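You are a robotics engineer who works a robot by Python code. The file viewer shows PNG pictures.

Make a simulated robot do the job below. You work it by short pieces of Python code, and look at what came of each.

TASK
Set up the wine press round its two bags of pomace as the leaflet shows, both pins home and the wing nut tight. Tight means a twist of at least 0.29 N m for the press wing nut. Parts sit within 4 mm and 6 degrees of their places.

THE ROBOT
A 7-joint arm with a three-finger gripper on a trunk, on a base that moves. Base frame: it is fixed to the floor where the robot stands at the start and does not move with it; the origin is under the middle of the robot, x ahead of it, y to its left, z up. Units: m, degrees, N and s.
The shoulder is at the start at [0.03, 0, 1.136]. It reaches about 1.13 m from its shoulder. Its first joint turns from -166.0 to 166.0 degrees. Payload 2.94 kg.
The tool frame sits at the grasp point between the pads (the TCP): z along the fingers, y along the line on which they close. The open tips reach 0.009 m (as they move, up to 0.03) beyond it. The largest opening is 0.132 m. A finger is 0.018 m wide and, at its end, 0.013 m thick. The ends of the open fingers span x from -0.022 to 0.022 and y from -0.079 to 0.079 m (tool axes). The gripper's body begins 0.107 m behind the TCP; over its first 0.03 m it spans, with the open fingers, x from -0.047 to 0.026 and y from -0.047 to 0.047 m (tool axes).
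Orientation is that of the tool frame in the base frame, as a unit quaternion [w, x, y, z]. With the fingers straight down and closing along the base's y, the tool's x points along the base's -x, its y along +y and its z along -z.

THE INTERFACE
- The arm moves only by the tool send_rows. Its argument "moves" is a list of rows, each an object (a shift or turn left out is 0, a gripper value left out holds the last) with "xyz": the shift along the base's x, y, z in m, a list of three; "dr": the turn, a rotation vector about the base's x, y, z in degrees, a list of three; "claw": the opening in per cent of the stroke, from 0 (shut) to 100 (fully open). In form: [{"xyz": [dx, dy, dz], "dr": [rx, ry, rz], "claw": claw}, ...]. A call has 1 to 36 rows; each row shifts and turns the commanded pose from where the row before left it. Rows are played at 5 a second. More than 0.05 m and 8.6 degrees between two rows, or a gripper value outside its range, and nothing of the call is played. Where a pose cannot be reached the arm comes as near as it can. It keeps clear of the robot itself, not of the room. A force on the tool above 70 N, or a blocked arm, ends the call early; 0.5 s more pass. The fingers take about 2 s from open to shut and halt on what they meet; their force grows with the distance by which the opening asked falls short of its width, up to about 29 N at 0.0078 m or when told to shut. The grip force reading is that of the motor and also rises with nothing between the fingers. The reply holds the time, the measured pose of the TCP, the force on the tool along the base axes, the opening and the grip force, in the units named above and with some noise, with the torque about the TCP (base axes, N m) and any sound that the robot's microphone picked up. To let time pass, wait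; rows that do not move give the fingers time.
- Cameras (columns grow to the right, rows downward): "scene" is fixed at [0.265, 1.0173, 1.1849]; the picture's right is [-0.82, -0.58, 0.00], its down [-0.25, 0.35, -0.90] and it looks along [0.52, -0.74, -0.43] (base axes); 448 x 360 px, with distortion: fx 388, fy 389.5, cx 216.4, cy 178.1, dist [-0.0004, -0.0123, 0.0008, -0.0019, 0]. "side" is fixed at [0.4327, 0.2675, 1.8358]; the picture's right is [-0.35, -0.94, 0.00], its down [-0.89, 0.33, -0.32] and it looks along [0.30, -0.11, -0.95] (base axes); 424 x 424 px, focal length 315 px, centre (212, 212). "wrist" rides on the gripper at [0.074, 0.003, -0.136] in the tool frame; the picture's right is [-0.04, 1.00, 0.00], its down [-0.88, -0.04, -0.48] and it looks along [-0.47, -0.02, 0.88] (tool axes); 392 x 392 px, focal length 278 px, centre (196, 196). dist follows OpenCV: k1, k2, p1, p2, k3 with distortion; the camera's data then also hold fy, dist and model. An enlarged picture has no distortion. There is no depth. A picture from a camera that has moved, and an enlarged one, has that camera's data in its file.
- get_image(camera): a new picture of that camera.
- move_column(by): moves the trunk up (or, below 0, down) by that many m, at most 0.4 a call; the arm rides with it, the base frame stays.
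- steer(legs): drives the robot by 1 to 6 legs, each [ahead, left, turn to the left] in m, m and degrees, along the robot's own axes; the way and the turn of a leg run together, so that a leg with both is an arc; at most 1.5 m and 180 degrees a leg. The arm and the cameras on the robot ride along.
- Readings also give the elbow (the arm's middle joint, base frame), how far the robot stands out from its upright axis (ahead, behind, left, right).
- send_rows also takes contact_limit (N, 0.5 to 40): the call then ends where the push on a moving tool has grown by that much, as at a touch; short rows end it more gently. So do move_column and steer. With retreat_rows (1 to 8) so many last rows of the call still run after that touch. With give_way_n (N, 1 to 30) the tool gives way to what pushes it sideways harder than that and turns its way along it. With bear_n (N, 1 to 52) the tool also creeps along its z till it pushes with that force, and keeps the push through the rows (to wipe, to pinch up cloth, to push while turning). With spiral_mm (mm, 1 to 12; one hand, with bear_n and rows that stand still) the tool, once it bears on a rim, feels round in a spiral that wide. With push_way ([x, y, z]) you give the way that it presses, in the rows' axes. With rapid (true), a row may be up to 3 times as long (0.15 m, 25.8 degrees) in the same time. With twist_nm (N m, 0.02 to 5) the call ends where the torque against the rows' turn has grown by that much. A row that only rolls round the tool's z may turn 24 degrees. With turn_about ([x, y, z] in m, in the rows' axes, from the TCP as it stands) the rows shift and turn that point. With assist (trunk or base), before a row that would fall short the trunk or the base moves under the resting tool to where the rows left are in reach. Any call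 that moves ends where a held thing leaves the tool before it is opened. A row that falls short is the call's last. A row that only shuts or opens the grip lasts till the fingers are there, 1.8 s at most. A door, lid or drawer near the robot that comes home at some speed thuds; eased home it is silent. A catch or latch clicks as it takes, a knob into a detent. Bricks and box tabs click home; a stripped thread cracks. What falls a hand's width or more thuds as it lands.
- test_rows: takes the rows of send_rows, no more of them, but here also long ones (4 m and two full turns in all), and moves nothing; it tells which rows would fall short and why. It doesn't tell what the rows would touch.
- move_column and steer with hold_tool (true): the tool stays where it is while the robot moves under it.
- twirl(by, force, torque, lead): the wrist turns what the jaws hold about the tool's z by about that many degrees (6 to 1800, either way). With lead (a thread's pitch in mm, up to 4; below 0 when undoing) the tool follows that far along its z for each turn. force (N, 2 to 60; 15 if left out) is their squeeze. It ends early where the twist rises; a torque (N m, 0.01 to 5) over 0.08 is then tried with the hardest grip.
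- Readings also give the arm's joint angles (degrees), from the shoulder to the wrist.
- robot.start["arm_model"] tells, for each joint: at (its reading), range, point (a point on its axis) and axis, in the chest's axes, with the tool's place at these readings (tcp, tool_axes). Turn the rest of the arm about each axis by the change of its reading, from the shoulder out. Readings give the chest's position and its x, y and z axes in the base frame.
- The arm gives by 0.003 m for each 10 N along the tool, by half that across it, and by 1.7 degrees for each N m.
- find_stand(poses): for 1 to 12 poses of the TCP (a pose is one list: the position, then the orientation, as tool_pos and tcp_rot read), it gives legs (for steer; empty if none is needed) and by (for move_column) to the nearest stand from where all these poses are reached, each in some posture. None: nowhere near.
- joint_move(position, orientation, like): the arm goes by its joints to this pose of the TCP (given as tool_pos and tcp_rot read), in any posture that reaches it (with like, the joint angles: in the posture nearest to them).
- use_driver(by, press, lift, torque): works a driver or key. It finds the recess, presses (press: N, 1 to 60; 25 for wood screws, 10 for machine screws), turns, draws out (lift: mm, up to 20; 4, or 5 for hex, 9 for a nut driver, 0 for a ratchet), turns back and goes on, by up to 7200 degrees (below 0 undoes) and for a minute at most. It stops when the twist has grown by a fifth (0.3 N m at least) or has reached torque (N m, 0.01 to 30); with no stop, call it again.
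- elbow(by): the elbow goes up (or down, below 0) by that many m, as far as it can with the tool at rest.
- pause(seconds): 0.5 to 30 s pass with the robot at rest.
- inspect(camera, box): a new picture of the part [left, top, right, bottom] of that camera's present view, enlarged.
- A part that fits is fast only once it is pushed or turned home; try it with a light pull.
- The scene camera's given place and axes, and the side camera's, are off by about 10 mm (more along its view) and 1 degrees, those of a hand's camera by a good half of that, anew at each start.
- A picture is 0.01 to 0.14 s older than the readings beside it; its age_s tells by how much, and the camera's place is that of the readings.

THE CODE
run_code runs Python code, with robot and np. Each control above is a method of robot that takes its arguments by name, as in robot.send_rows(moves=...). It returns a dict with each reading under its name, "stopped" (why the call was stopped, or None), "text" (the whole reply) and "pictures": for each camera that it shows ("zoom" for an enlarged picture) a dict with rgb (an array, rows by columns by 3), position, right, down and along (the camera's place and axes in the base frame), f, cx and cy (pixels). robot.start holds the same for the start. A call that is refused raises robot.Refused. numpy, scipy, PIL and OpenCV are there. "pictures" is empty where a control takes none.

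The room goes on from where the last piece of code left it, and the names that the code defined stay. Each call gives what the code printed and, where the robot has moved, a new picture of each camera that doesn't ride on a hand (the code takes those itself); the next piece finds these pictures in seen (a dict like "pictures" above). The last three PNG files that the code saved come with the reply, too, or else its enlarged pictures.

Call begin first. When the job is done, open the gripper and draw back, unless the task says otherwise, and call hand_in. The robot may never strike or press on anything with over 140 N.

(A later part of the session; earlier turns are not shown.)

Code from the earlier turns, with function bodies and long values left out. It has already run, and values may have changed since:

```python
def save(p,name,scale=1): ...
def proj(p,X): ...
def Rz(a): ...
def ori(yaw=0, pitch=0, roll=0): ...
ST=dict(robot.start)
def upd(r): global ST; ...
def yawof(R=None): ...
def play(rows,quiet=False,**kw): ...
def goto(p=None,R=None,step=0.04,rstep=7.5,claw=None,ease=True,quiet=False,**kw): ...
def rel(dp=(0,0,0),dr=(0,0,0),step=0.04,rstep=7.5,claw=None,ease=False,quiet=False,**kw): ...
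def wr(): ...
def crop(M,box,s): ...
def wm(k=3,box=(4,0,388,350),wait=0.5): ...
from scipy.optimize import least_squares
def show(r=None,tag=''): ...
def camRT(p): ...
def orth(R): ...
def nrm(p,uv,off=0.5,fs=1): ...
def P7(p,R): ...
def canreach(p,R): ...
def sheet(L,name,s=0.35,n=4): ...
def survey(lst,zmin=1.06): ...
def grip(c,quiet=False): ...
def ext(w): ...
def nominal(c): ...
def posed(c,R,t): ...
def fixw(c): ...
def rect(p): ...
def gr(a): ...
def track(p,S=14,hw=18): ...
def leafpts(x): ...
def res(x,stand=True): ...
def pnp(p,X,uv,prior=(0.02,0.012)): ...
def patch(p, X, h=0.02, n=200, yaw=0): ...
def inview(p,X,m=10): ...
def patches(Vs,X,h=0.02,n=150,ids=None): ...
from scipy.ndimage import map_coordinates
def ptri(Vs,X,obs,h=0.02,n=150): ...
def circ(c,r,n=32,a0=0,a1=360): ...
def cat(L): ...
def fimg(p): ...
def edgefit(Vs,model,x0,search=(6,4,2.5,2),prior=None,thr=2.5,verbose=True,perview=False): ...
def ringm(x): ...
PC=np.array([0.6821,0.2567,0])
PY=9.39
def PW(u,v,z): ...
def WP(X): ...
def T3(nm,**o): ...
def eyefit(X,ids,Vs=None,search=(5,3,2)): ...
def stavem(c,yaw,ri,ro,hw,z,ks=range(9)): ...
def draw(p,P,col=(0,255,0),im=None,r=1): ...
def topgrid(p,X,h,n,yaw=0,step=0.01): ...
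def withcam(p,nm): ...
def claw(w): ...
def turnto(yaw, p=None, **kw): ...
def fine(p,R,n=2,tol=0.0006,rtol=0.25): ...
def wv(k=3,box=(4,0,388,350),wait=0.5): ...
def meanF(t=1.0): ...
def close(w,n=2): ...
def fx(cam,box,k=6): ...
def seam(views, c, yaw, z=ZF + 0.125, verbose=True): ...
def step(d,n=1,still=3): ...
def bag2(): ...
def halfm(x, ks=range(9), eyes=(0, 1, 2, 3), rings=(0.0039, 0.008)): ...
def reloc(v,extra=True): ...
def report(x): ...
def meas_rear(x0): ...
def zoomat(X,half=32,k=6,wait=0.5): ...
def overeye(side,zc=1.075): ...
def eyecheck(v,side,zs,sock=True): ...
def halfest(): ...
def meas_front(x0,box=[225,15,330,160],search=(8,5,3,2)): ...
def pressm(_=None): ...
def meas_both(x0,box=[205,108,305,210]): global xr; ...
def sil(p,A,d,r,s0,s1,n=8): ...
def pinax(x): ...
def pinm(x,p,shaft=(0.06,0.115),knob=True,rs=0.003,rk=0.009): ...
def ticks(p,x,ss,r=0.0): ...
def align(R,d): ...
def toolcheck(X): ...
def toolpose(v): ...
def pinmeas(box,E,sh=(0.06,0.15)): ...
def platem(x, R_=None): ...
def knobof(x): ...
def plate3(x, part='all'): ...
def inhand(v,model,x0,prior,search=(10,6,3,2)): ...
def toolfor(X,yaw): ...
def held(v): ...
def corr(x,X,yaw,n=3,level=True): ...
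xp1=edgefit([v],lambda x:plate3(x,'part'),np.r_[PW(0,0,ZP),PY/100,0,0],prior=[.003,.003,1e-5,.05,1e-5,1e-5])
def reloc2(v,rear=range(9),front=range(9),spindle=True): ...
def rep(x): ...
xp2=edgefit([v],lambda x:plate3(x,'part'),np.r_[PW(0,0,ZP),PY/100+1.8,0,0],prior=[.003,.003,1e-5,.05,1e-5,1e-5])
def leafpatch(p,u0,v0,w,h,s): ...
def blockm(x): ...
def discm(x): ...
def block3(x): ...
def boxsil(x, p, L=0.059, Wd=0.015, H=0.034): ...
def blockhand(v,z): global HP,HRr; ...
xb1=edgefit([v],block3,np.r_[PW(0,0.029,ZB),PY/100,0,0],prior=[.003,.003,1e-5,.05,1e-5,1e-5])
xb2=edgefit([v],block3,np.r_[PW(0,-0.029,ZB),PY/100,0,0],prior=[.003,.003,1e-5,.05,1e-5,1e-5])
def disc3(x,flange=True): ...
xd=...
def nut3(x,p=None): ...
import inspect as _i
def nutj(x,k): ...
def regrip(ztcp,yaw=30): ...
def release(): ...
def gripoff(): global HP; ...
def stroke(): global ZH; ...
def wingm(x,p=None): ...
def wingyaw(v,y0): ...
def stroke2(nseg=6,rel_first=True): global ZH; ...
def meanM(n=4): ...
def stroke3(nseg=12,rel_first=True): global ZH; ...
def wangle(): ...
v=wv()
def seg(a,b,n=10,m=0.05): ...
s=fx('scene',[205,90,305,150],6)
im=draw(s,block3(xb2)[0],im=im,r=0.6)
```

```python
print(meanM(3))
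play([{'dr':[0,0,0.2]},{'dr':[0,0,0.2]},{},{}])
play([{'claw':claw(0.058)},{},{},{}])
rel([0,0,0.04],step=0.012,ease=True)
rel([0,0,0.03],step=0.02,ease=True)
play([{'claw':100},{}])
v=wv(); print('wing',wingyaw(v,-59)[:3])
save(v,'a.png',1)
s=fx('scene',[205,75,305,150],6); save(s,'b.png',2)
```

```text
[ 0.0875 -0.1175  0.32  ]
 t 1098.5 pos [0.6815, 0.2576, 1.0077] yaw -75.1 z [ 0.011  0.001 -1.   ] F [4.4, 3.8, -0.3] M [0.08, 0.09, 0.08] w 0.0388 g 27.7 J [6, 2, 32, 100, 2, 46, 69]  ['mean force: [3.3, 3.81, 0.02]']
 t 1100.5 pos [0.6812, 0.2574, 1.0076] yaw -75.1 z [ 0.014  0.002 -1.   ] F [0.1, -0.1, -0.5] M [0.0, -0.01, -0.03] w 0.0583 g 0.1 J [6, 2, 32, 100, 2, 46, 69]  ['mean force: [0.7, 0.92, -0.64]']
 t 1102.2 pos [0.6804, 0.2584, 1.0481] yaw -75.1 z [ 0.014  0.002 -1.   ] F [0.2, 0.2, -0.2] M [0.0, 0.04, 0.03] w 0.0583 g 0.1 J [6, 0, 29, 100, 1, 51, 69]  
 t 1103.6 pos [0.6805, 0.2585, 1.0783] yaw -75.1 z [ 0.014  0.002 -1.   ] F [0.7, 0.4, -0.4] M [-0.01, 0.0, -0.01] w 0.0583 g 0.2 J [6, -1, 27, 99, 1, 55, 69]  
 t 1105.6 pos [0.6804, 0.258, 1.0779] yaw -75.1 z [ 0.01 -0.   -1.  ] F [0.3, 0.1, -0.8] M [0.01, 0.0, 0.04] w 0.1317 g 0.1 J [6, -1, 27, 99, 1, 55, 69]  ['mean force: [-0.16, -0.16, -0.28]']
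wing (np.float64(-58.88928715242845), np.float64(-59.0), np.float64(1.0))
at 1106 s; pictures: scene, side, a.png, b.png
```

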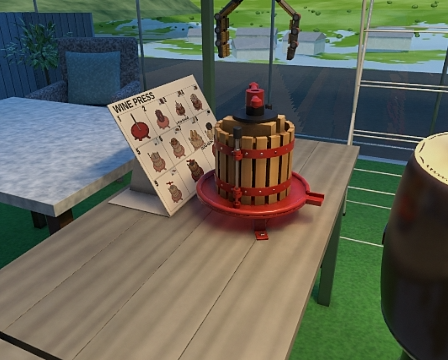

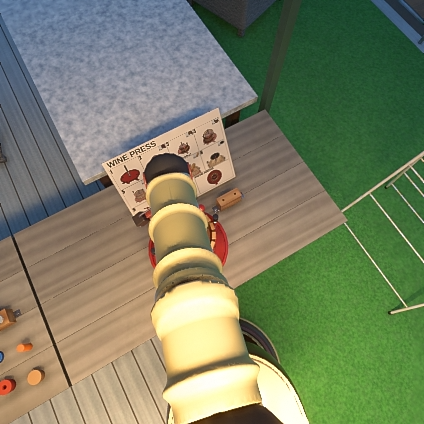

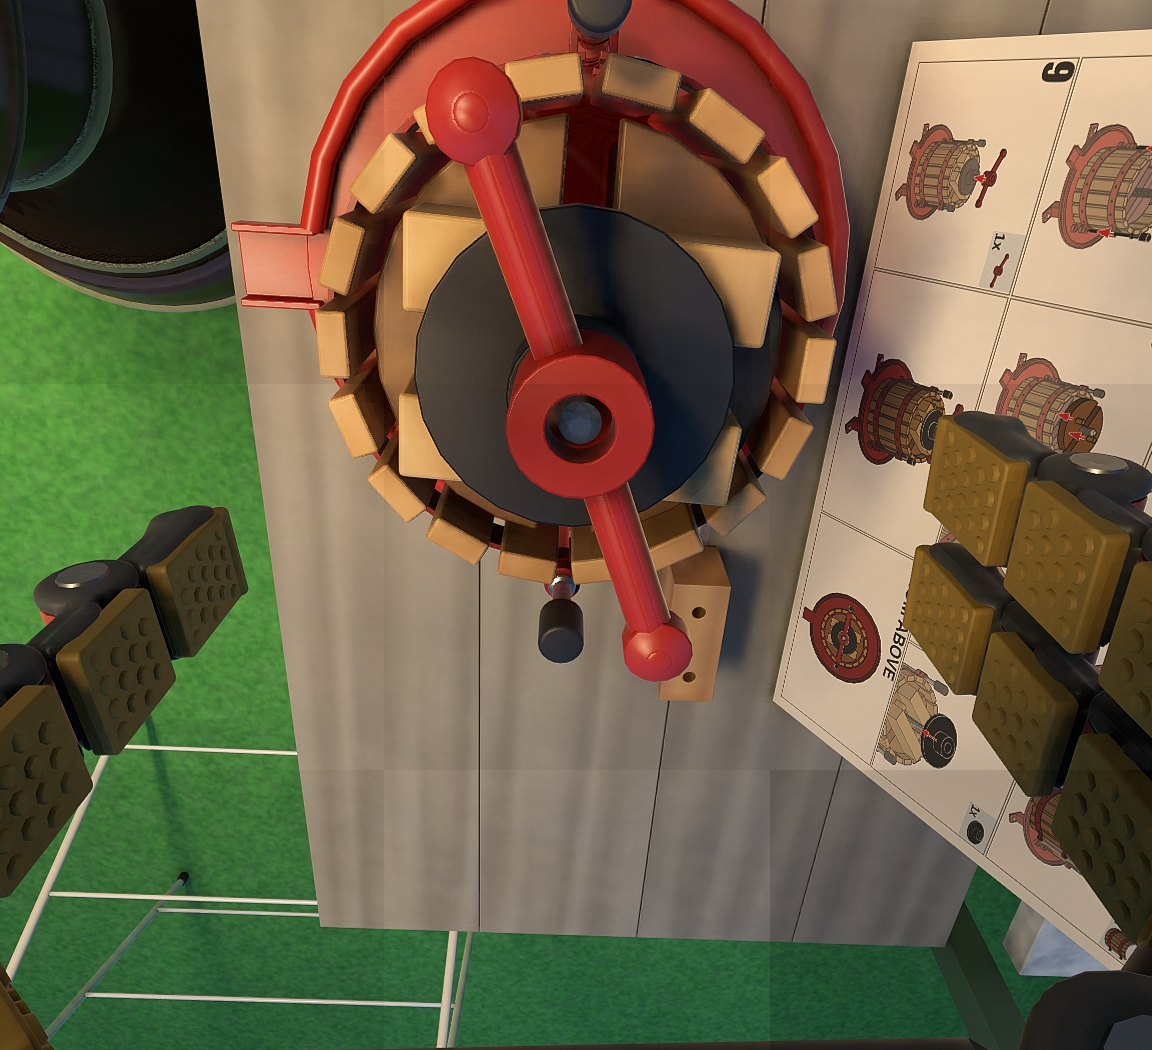

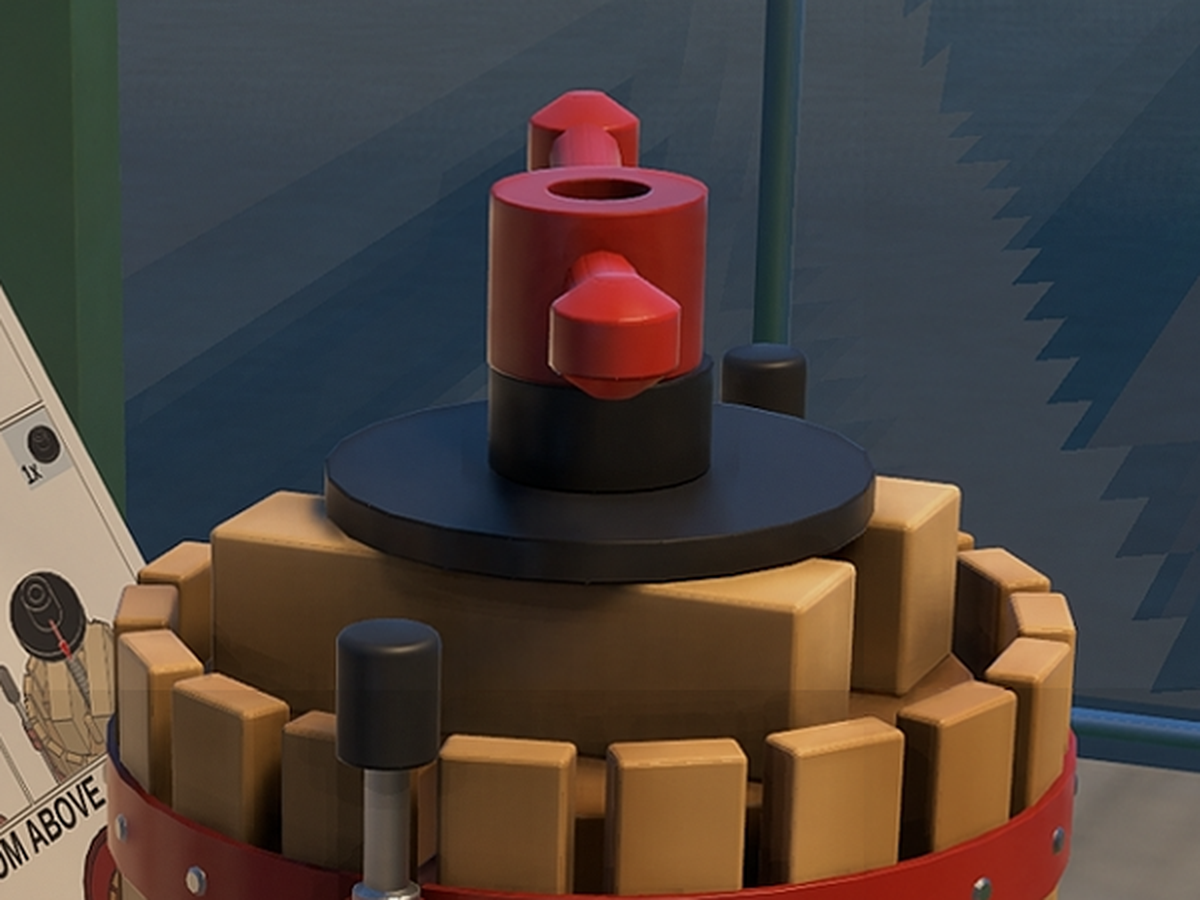

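```python
def visible(P,v):
    c=np.array(v['position']); ok=np.ones(len(P),bool)
    for z,rad in [(0.948,0.054),(0.938,0.054),(0.998,0.022),(0.97,0.022)]:
        t=(z-P[:,2])/(c[2]-P[:,2]); Q=P+(c-P)*t[:,None]
        ok&=np.hypot(Q[:,0]-xd[0],Q[:,1]-xd[1])>rad
    t=(0.988-P[:,2])/(c[2]-P[:,2]); Q=(P+(c-P)*t[:,None]-np.array([PC[0],PC[1],0]))@Rz(-58.9)
    ok&=~((np.abs(Q[:,1])<0.012)&(np.abs(Q[:,0])<0.092))
    return ok
views=[reloc2(v,spindle=False)]
turnto(99.4,[PC[0],PC[1],1.085],quiet=True)
v2=wv(); views.append(reloc2(v2,spindle=False))
res={}
for nm,x0,mod in [('b1',xb1,block3),('b2',xb2,block3),('p1',xp1,lambda x:plate3(x,'e')),('p2',xp2,lambda x:plate3(x,'e'))]:
    x0=x0.copy()
    if nm[0]=='b': x0[3]-=0.02; x0[2]=0.937
    P0=mod(x0)[0]; ms=[visible(P0,w) for w in views]
    if nm[0]=='p':
        for k,w in enumerate(views):
            c=np.array(w['position']); t=(0.937-P0[:,2])/(c[2]-P0[:,2]); Q=(P0+(c-P0)*t[:,None]-np.array([PC[0],PC[1],0]))@Rz(PY)
            ms[k]&=~((np.abs(Q[:,0])<0.062)&(np.abs(Q[:,1])<0.047))
            t=(0.919-P0[:,2])/(c[2]-P0[:,2]); Q=(P0+(c-P0)*t[:,None]-np.array([PC[0],PC[1],0]))
            ms[k]&=np.hypot(Q[:,0],Q[:,1])<0.078
    def m(x,k):
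        P,T_=mod(x); return P[ms[k]],T_[ms[k]]
    x=edgefit(views,m,x0,search=(8,5,3,2),prior=[0.003,0.003,0.0005,0.04,0.003,0.003],perview=True); print(nm,end=' '); rep(x); res[nm]=(x,[m(x,k)[0] for k in range(2)])
for k,w in enumerate(views):
    im=w['rgb']
    for nm in res: im=draw(w,res[nm][1][k],(0,255,0) if nm[0]=='b' else (255,255,0),im,r=1.2)
    save(im[0:700,250:900],'ab'[k]+'.png',1.6)
```

```text
reloc2 [-0.    0.01  0.05] [-0.46 -0.36  0.03]
reloc2 [-0.    0.01  0.  ] [-1.28 -0.11 -0.35]
fit [ 0.6792  0.285   0.9382  0.0671 -0.0002 -0.0001] n 42 med px 0.21
b1 obj [0.0018 0.0284 0.9382] yaw -2.68 tilt [-0.01 -0.01]
fit [ 0.6847  0.2287  0.9386  0.0676 -0.     -0.0001] n 40 med px 0.23
b2 obj [-0.002  -0.028   0.9386] yaw -2.63 tilt [-0.   -0.01]
fit [ 0.6809  0.2565  0.9033  0.0973 -0.0001 -0.0003] n 39 med px 0.33
p1 obj [-0.0012  0.      0.9033] yaw 0.34 tilt [-0.01 -0.02]
fit [ 0.6821  0.2572  0.903   1.8749  0.0246 -0.0002] n 35 med px 0.28
p2 obj [0.0001 0.0005 0.903 ] yaw 178.10 tilt [ 1.41 -0.01]
at 1112 s; pictures: scene, side, a.png, b.png
```

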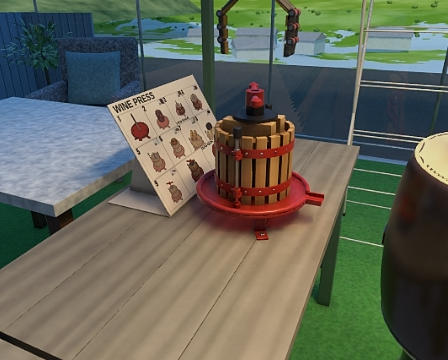

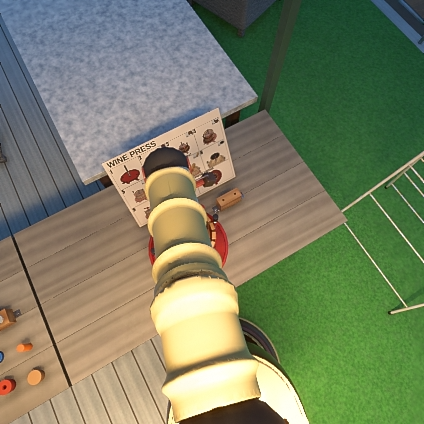

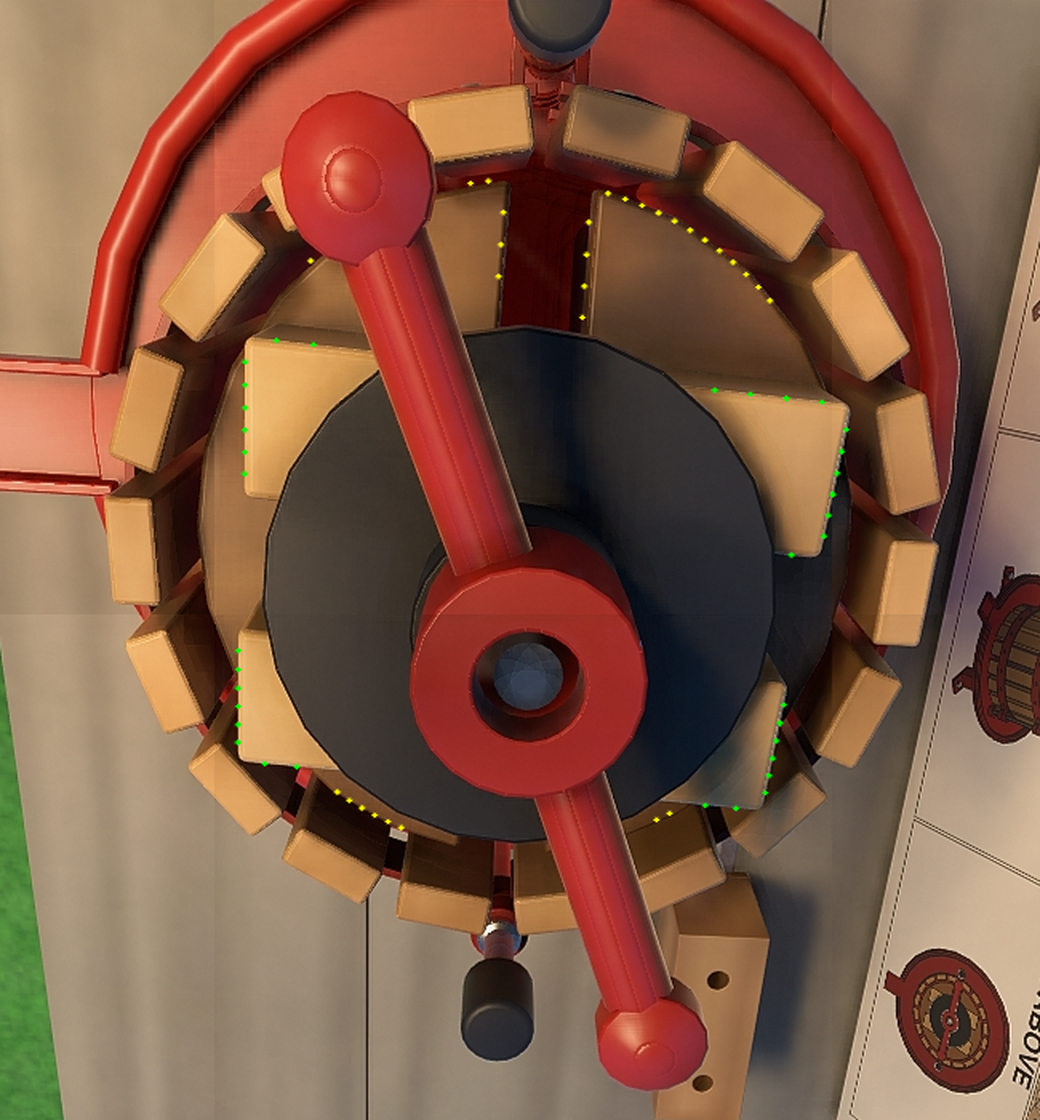

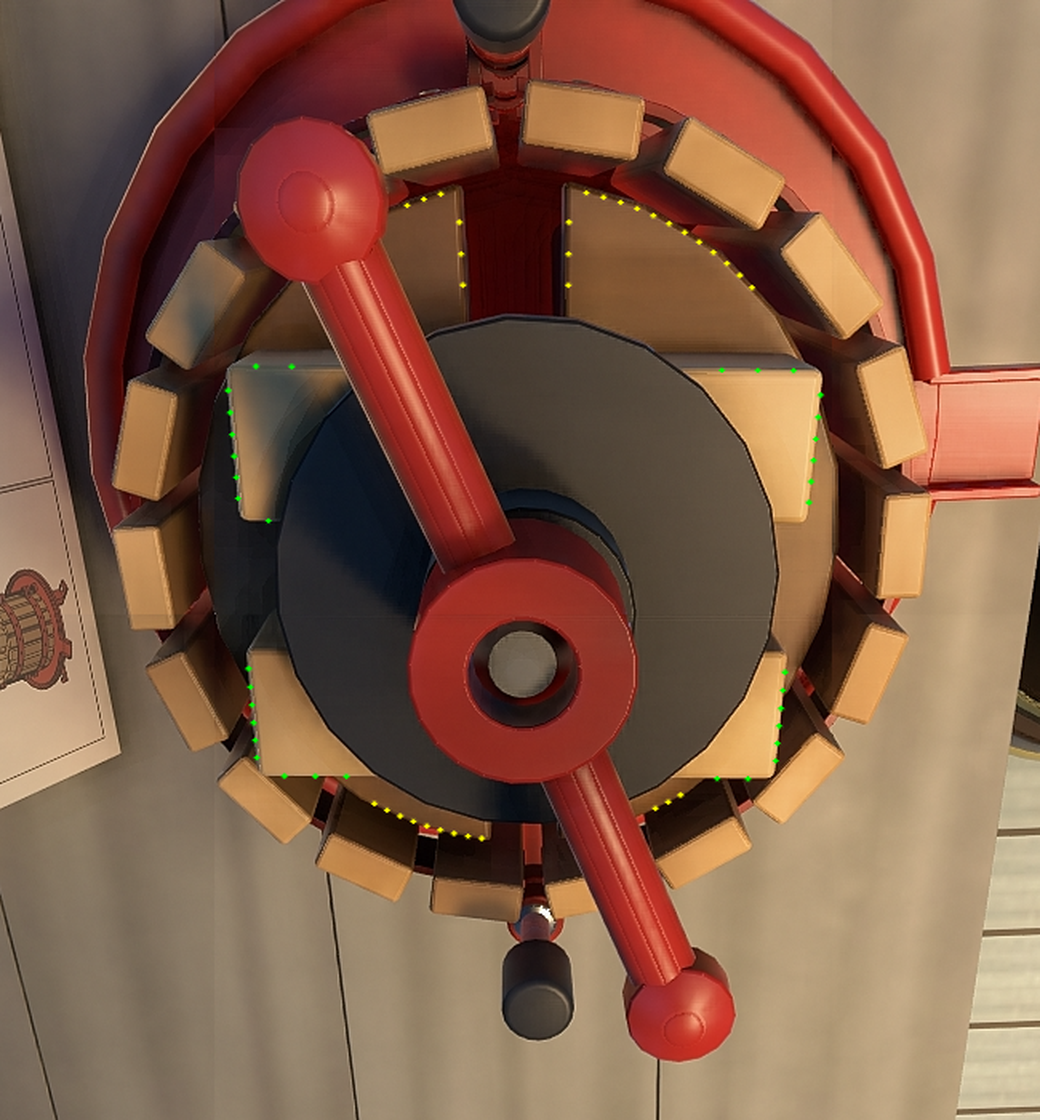

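```python
xb1n,xb2n=res['b1'][0].copy(),res['b2'][0].copy()
def bedges(x):
    L=[]
    for xb,cs in [(xb1n,[(1,1),(-1,1),(-1,-1)]),(xb2n,[(-1,1),(-1,-1)])]:
        for su,sv in cs:
            q=Rz(xb[3]*100)@np.array([su*0.0583,sv*0.0144,0])+np.r_[xb[:2],0]
            q=Rz(x[0]*100)@(q-np.r_[PC[:2],0])+np.r_[PC[:2],0]+x[1]*np.array([-0.82,-0.58,0])
            L.append(seg(q+[0,0,0.924],q+[0,0,0.935],10))
    return cat(L)
SB=[212,105,295,142]
s=fx('scene',SB,6)
xe=edgefit([s],bedges,[0,0],search=(5,3,2),prior=[0.05,0.002]); XE0=xe.copy()
def bang():
    s=fx('scene',SB,6)
    x=edgefit([s],bedges,XE1,search=(5,3,2),prior=[0.05,0.00001],verbose=False); XE1[0]=x[0]
    return (x[0]-XE0[0])*100-2.65
XE1=XE0.copy()
print([round(bang(),2) for i in range(3)])
save(draw(s,bedges(xe)[0],r=0.5),'b.png',2.4)
ZH=0.9988
play([{'claw':claw(0.058)},{}],quiet=True)
turnto(-50,[0.6822,0.2565,1.06],quiet=True)
r=regrip(ZH+0.009,-50)
print(wangle(),bang())
v=wv(); save(v,'a.png',0.7)
```

```text
fit [-0.0079 -0.0002] n 44 med px 0.30
[np.float64(-2.68), np.float64(-2.67), np.float64(-2.67)]
 t 1124.3 pos [0.6828, 0.2554, 1.0082] yaw -50.1 z [-0.009 -0.005 -1.   ] F [-3.8, -2.8, 2.4] M [0.03, -0.04, -0.01] w 0.0388 g 28.4 J [6, 3, 31, 99, 1, 48, 44]  ['mean force: [-2.62, -1.63, 1.35]']
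-59.29384848715681 -2.6964297473376515
at 1125 s; pictures: scene, side, b.png, a.png
```

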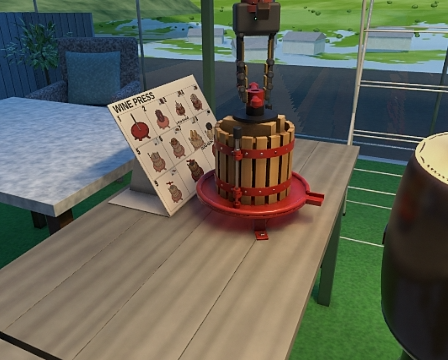

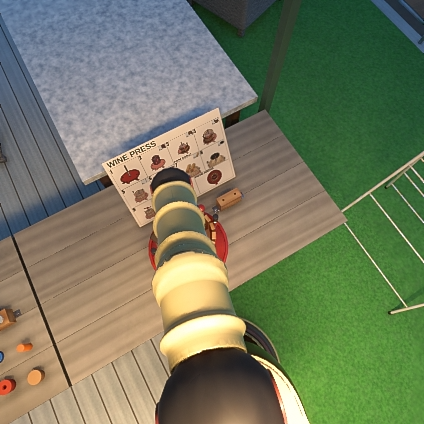

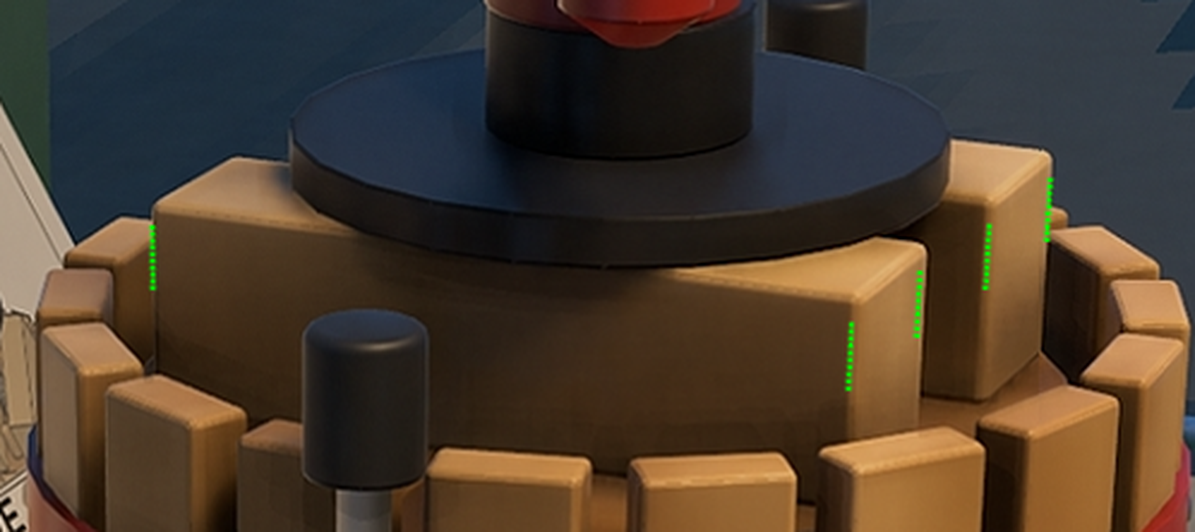

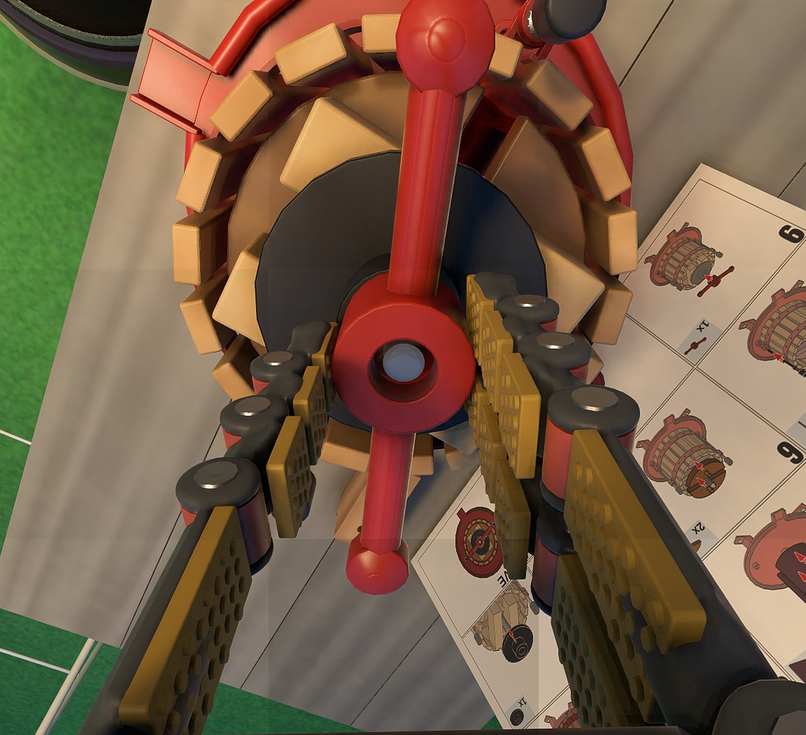

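```python
def rimphase(v,n=None):
    a=np.radians(np.arange(0,360,0.5)); rr=np.arange(0.048,0.056,0.0001)
    P=np.stack([xd[0]+np.cos(a)[:,None]*rr,xd[1]+np.sin(a)[:,None]*rr,np.full((len(a),len(rr)),0.9478)],-1)
    uv=proj(v,P.reshape(-1,3))-0.5; g=v['rgb'].astype(float).mean(2)
    pr=map_coordinates(g,[uv[:,1],uv[:,0]],order=1).reshape(len(a),-1)
    gr=np.abs(pr[:,4:]-pr[:,:-4]); j=gr.argmax(1); R_=rr[2:-2][j]
    rel_=(np.degrees(a)-yawof()+180)%360-180; relw=(np.degrees(a)-WY+180)%360-180
    ok=(np.abs(rel_)<75)&(np.abs(relw)>20)&(gr.max(1)>12)
    out=[]
    for k in ([n] if n else [16,18,20,24,28,32]):
        A=np.c_[np.ones(ok.sum()),np.cos(a[ok]),np.sin(a[ok]),np.cos(k*a[ok]),np.sin(k*a[ok])]
        c=least_squares(lambda c:(A@c-R_[ok])*1e4,[0.0516,0,0,0,0],loss='cauchy',f_scale=1.5,x_scale=1e-4).x
        out.append((k,round(np.hypot(c[3],c[4])*1000,3),round(np.degrees(np.arctan2(c[4],c[3]))/k,2)))
    return out
WY=-59; print(rimphase(v))
CUR=[]
def probe(d,nrow=3,nm=3,tw=0.9):
    global WY
    Fm=np.array(ST['mean force']); c=np.r_[np.clip(Fm[:2]*0.00006,-0.0003,0.0003),np.clip(Fm[2]*0.0001,-0.0003,0.0003)+d*0.005/360]
    r=play([{'dr':[0,0,d/nrow],'xyz':(c/nrow).tolist()}]*nrow+[{},{}],quiet=True,twist_nm=tw)
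    m0=r['moment'][2]; M=meanM(nm); v=wv(3,(60,20,330,300),0.5); WY=wingyaw(v,WY)[0]; b=bang()
    try: ph=rimphase(v,NF)[0]
    except Exception as e: ph=None
    CUR.append((ST['t'],yawof(),WY,m0,M[2],b))
    print('yaw %.1f wing %.1f m0 %.2f Mz %.3f blocks %.2f'%(yawof(),WY,m0,M[2],b),'rim',ph,'F',ST['mean force'],r['stopped'] or '',[l for l in r['text'].split('\n') if 'sound' in l or 'hear' in l or 'crack' in l])
    return r,M[2],b
```

```text
[(16, np.float64(0.212), np.float64(10.04)), (18, np.float64(0.192), np.float64(3.75)), (20, np.float64(0.134), np.float64(-1.26)), (24, np.float64(1.988), np.float64(-6.89)), (28, np.float64(0.085), np.float64(4.25)), (32, np.float64(1.15), np.float64(-0.52))]
at 1125 s; pictures: none, as the robot has not moved
```

```python
NF=20
for i in range(14):
    r,m,b=probe(1.5)
    if r['stopped'] or b<-4 or b>3: break
v=wv(); save(v,'a.png',0.7)
```

```text
yaw -48.8 wing -58.9 m0 -0.23 Mz -0.135 blocks -2.50 rim (20, np.float64(0.115), np.float64(0.06)) F [-2.36, -0.15, 1.29]  []
yaw -47.5 wing -58.5 m0 -0.19 Mz -0.160 blocks -2.37 rim (20, np.float64(0.894), np.float64(-2.73)) F [-1.72, -1.37, 1.37]  []
yaw -45.9 wing -58.1 m0 -0.26 Mz -0.213 blocks -2.15 rim (20, np.float64(0.817), np.float64(-1.0)) F [-2.79, -0.5, 0.26]  []
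yaw -44.4 wing -58.1 m0 -0.19 Mz -0.158 blocks -2.02 rim (20, np.float64(0.695), np.float64(-0.56)) F [1.17, 2.46, 0.65]  []
yaw -42.8 wing -57.5 m0 -0.33 Mz -0.263 blocks -1.74 rim (20, np.float64(0.526), np.float64(0.95)) F [1.59, 2.09, -0.17]  []
yaw -41.3 wing -56.4 m0 -0.32 Mz -0.268 blocks -1.41 rim (20, np.float64(0.332), np.float64(2.6)) F [1.38, 2.52, 0.07]  []
yaw -39.8 wing -55.1 m0 -0.25 Mz -0.223 blocks -1.10 rim (20, np.float64(0.321), np.float64(3.22)) F [2.83, -0.22, 0.09]  []
yaw -38.8 wing -54.1 m0 -0.28 Mz -0.212 blocks -0.83 rim (20, np.float64(0.246), np.float64(3.93)) F [2.58, -0.66, 0.14]  []
yaw -36.8 wing -52.3 m0 -0.30 Mz -0.212 blocks -0.58 rim (20, np.float64(0.209), np.float64(4.89)) F [-2.58, -0.41, -0.02]  []
yaw -35.3 wing -51.0 m0 -0.18 Mz -0.160 blocks -0.36 rim (20, np.float64(0.219), np.float64(4.85)) F [2.46, -1.45, 0.2]  []
yaw -34.1 wing -49.8 m0 -0.20 Mz -0.133 blocks -0.10 rim (20, np.float64(0.118), np.float64(6.2)) F [1.05, 2.54, 0.97]  []
yaw -32.2 wing -47.9 m0 -0.29 Mz -0.190 blocks 0.10 rim (20, np.float64(0.118), np.float64(-8.95)) F [2.9, -0.87, 0.93]  []
yaw -30.9 wing -46.4 m0 -0.22 Mz -0.150 blocks 0.32 rim (20, np.float64(0.208), np.float64(7.07)) F [-2.68, -1.2, 1.96]  []
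yaw -29.3 wing -46.1 m0 -0.17 Mz -0.152 blocks 0.53 rim (20, np.float64(0.09), np.float64(-6.17)) F [2.84, -1.22, -1.84]  []
at 1169 s; pictures: scene, side, a.png
```

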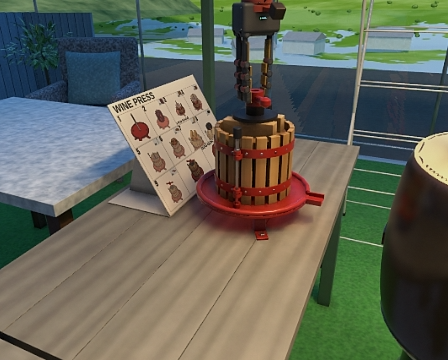

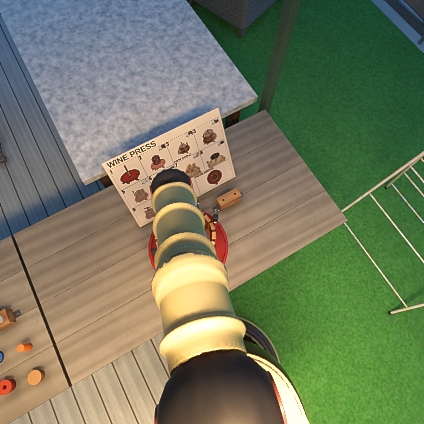

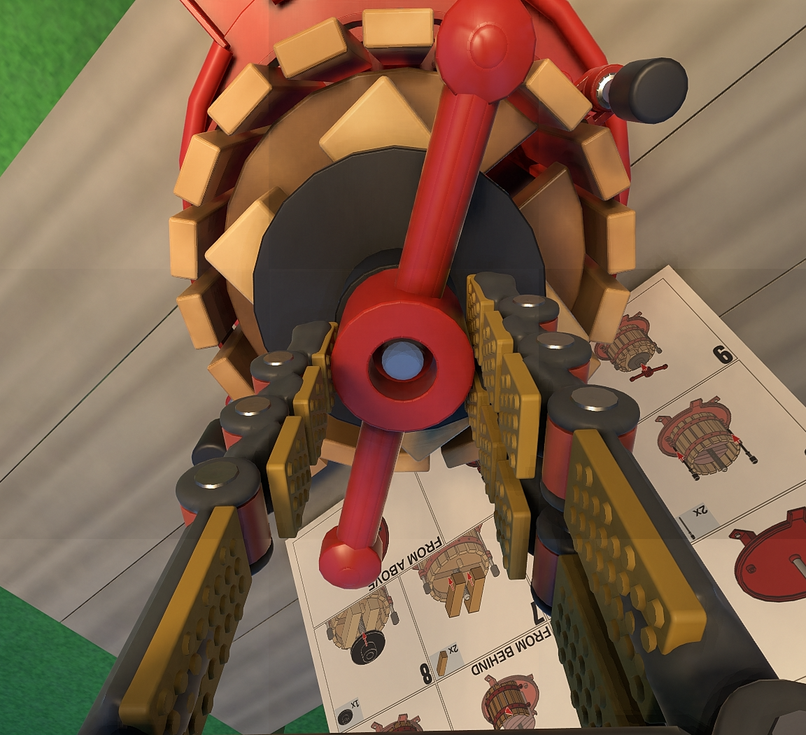

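```python
for i in range(4):
    r,m,b=probe(1.2)
    if r['stopped'] or b>1.2: break
play([{'dr':[0,0,-0.3]},{}],quiet=True)
play([{'claw':claw(0.056)},{},{}],quiet=True)
y0=WY-11
goto([0.6820,0.2567,ZH+0.0105],ori(y0),step=0.002,rstep=5)
play([{'claw':claw(0.044)}],quiet=True)
play([{'claw':0}]+[{}]*4)
gripoff()
v=wv(); print(wingyaw(v,WY)[0],bang()); save(v,'a.png',0.7)
```

```text
yaw -28.1 wing -43.7 m0 -0.08 Mz -0.130 blocks 0.67 rim (20, np.float64(0.26), np.float64(-4.83)) F [2.7, -1.45, 0.44]  []
yaw -26.8 wing -43.5 m0 -0.20 Mz -0.152 blocks 0.89 rim (20, np.float64(0.043), np.float64(1.87)) F [2.23, -2.21, 0.33]  []
yaw -25.4 wing -41.2 m0 -0.15 Mz -0.133 blocks 1.01 rim (20, np.float64(0.266), np.float64(0.63)) F [3.1, -1.69, -0.21]  []
yaw -24.6 wing -39.1 m0 -0.08 Mz -0.090 blocks 1.12 rim (20, np.float64(0.745), np.float64(-1.6)) F [0.44, -3.78, 0.88]  []
 t 1186.3 pos [0.6804, 0.257, 1.0096] yaw -50.1 z [ 0.002 -0.001 -1.   ] F [1.0, -0.5, 0.0] M [0.02, -0.04, -0.03] w 0.056 g 0.0 J [6, 2, 31, 100, 1, 47, 44]  
 t 1188.6 pos [0.6812, 0.2565, 1.0095] yaw -49.8 z [ 0.005  0.002 -1.   ] F [2.1, 2.9, 0.1] M [-0.02, 0.07, 0.0] w 0.0385 g 29.0 J [6, 2, 31, 100, 2, 47, 43]  ['mean force: [1.95, 2.5, -0.29]']
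in hand [-0.0007  0.0004  0.0107] nut-axis [-0.0006 -0.0001]
-40.44490958894095 1.1060610086999492
at 1190 s; pictures: scene, side, a.png
```

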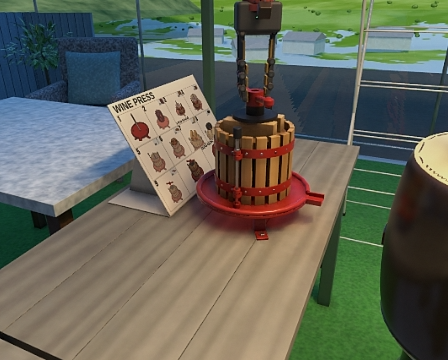

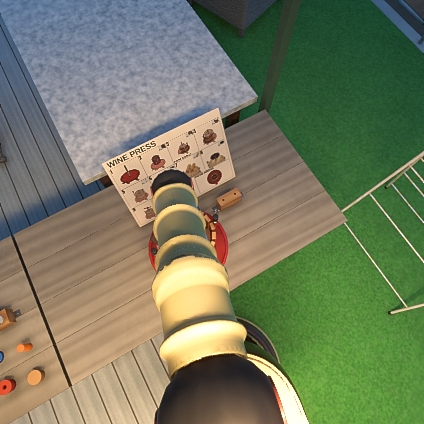

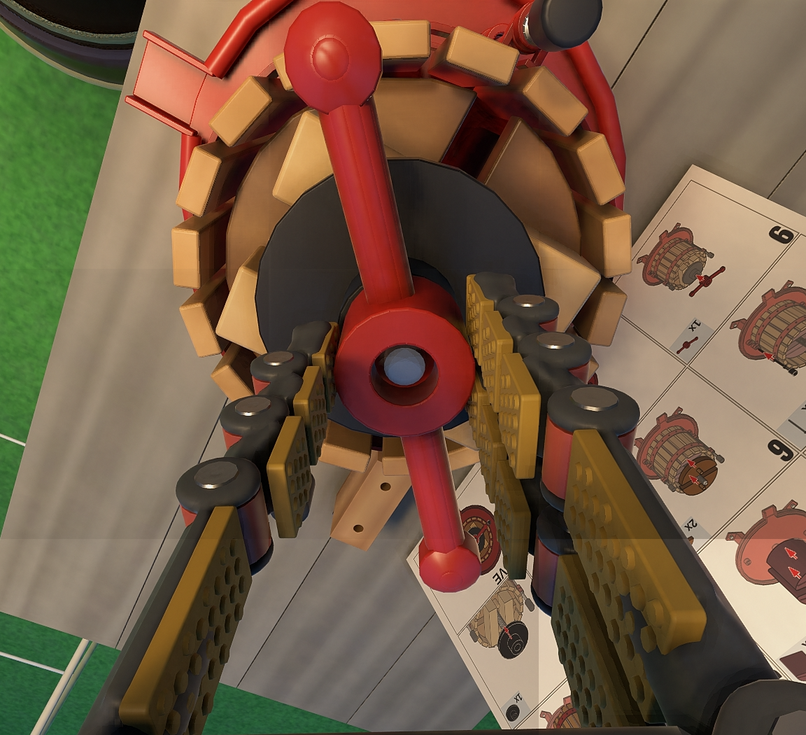

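```python
def snd(r): return [l for l in r['text'].split('\n') if 'sound' in l or 'hear' in l or 'crack' in l]
def quick(d,n):
    r=play([{'dr':[0,0,d/n],'xyz':[0,0,d/n*0.005/360*0.7]}]*n,quiet=True,twist_nm=1.0)
    print('t %.1f yaw %.1f M'%(r['t'],yawof()),r['moment'],'F',r['ft_force'],'w',r['width'],r['stopped'] or '',snd(r)); return r
r=quick(-20,8)
r=quick(-5,3)
for i in range(6):
    if r['stopped'] or r['moment'][2]>0.68 or r['width']>0.041: break
    r=quick(-2,2)
for i in range(6):
    r=upd(robot.pause(seconds=0.5)); print(r['t'],r['moment'],r['mean force'],snd(r))
v=wv(3,(60,20,330,300),0.5); WY=wingyaw(v,-62)[0]; print('wing',WY,'blocks',bang(),ST['moment'],ST['t']); save(v,'a.png',0.9)
```

```text
t 1191.6 yaw -68.8 M [0.19, -0.09, 0.5] F [5.2, 6.1, -0.2] w 0.0385  []
t 1192.4 yaw -73.6 M [0.17, -0.13, 0.58] F [5.8, 6.3, -0.2] w 0.0385  []
t 1193.2 yaw -76.0 M [0.19, -0.07, 0.53] F [5.4, 6.0, -0.4] w 0.039  []
t 1193.9 yaw -77.7 M [0.11, -0.16, 0.57] F [3.7, 3.7, 0.1] w 0.039  []
t 1194.8 yaw -80.8 M [0.11, -0.1, 0.05] F [3.2, 1.3, 0.1] w 0.039  []
t 1195.6 yaw -82.6 M [-0.08, -0.16, 0.21] F [3.1, -2.1, -1.2] w 0.039  []
t 1196.2 yaw -84.0 M [-0.05, -0.15, 0.29] F [2.6, -1.1, -0.2] w 0.039  []
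t 1196.7 yaw -85.9 M [0.04, -0.07, 0.32] F [4.1, 0.2, -0.6] w 0.039  []
1197.2 [0.09, -0.09, 0.36] [3.23, 0.12, -0.07] []
1197.7 [0.03, 0.0, 0.26] [2.66, -0.36, 0.13] []
1198.2 [-0.06, -0.31, 0.26] [3.26, -0.17, 0.51] []
1198.7 [0.03, -0.07, 0.32] [3.12, -0.61, 0.46] []
1199.2 [-0.02, 0.11, 0.18] [3.19, -0.54, 0.74] []
1199.7 [-0.03, -0.34, 0.25] [3.53, -0.68, 0.69] []
wing -61.06141749399912 blocks 0.3997191925701129 [0.0, 0.0, 0.25] 1200.2
at 1200 s; pictures: scene, side, a.png
```

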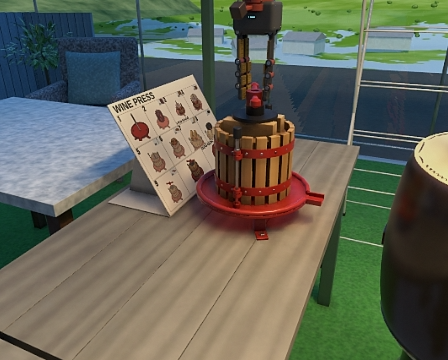

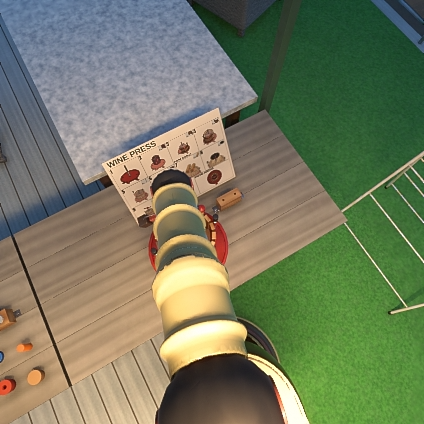

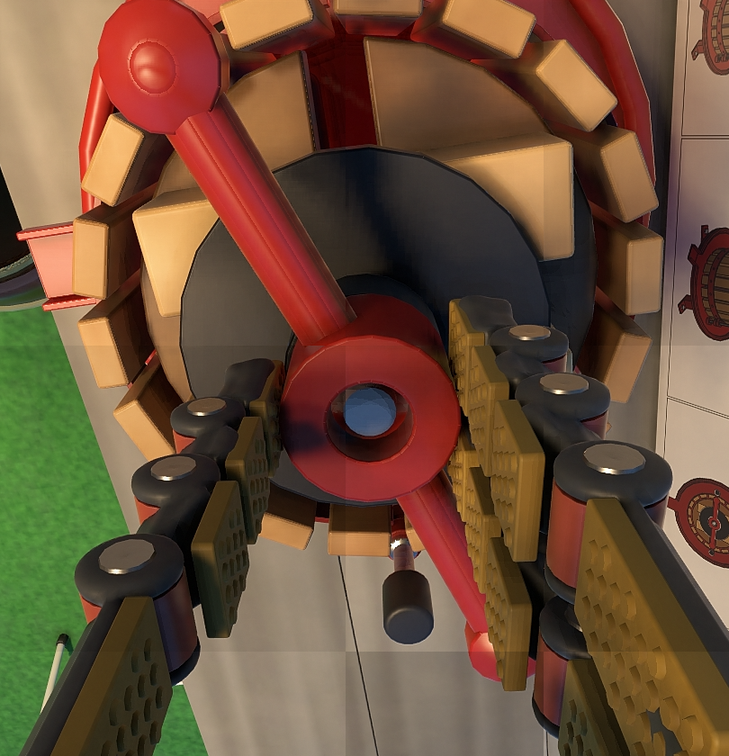

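```python
print(ST['text'])
def watch(n=3,k=5):
    global WY
    for i in range(n):
        M=meanM(k); v=wv(3,(60,20,330,300),0.5); WY=wingyaw(v,WY)[0]
        print('t %.1f yaw %.1f Mz %.3f wing %.2f blocks %.2f'%(ST['t'],yawof(),M[2],WY,bang()),ST['mean force'],ST['width'])
    return v
v=watch(3)
s=fx('scene',[215,55,295,125],6); save(s,'b.png',1.6)
```

```text
t: 1200.2
tool_pos: [0.6821, 0.2575, 1.0097]
tcp_rot: [0.003, 0.686, 0.728, 0.001]
ft_force: [3.5, -0.5, 2.2]
mean force: [3.68, -0.76, 1.25]
moment: [0.0, 0.0, 0.25]
width: 0.039
gripper_force: 29.0
joint angles: [5.8, 2.0, 31.3, 100.0, 1.3, 46.8, 80.3]
elbow: [0.3585, 0.265, 1.5281]
trunk travel left (down, up): [-0.203, 0.337]
robot x, y, heading: [0.1658, 0.2771, 0.3]
stands out: [0.571, 0.294, 0.314, 0.269]
chest position: [0.1575, 0.2998, 1.1391]
chest axes: [[1.0, 0.007, 0.0054], [-0.0069, 0.9998, -0.0175], [-0.0055, 0.0175, 0.9998]]
t 1203.3 yaw -86.6 Mz 0.182 wing -61.07 blocks 0.38 [3.47, -0.5, 0.9] 0.039
t 1206.3 yaw -86.8 Mz 0.172 wing -61.06 blocks 0.38 [3.75, -0.08, 1.07] 0.039
t 1209.4 yaw -86.8 Mz 0.148 wing -60.04 blocks 0.36 [3.45, -0.3, 1.05] 0.039
at 1209 s; pictures: scene, side, b.png
```

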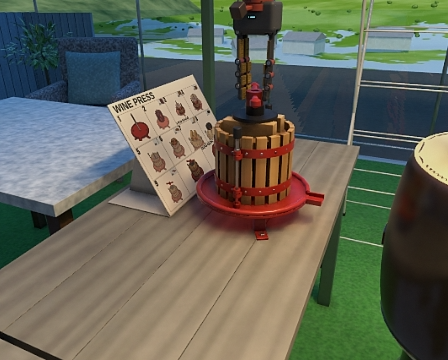

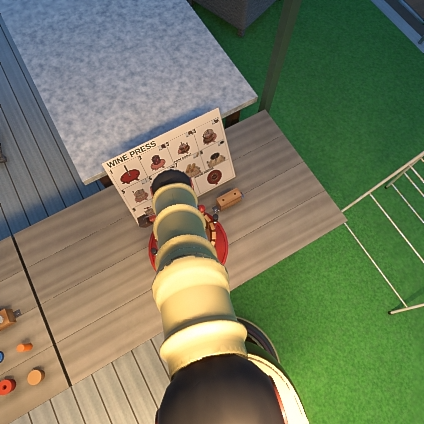

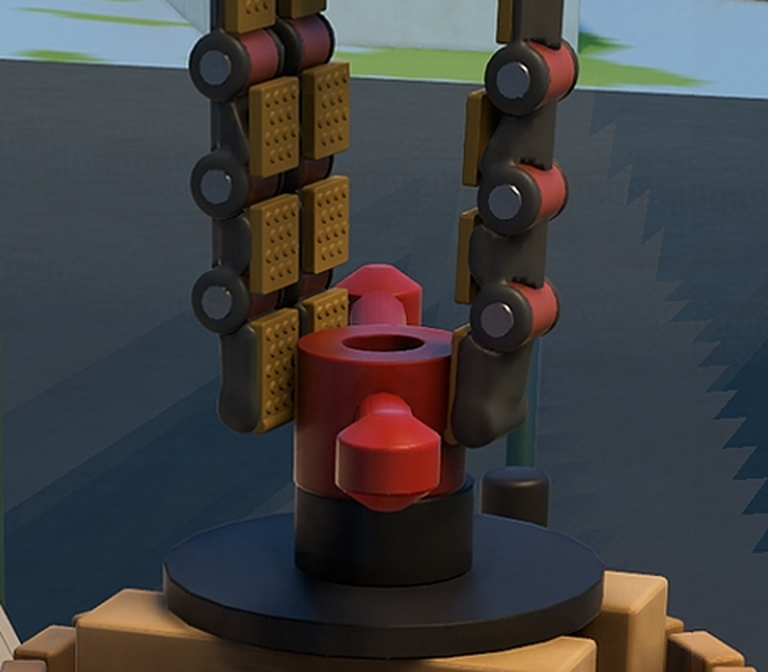

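```python
release()
play([{'claw':claw(0.09)},{}],quiet=True)
WY=-61.0
psi=WY+180-90+25.5+11
def tcpfor(psi,z): return np.r_[PC[0]-0.0003,PC[1]+0.0002,z]+ori(psi)@np.array([0.0065,0,0])
turnto(psi,tcpfor(psi,1.045),quiet=True)
goto(tcpfor(psi,1.028),ori(psi),step=0.008)
v=wv(); save(v,'a.png',0.8)
s=fx('scene',[215,55,295,125],6); save(s,'b.png',1.6)
```

```text
t 1220.9 pos [0.682, 0.2513, 1.0285] yaw 65.6 z [-0.003  0.001 -1.   ] F [-0.4, -0.1, 0.3] M [-0.02, 0.02, -0.02] w 0.0905 g 0.1 J [6, 2, 30, 99, 1, 50, -72]
at 1221 s; pictures: scene, side, a.png, b.png
```

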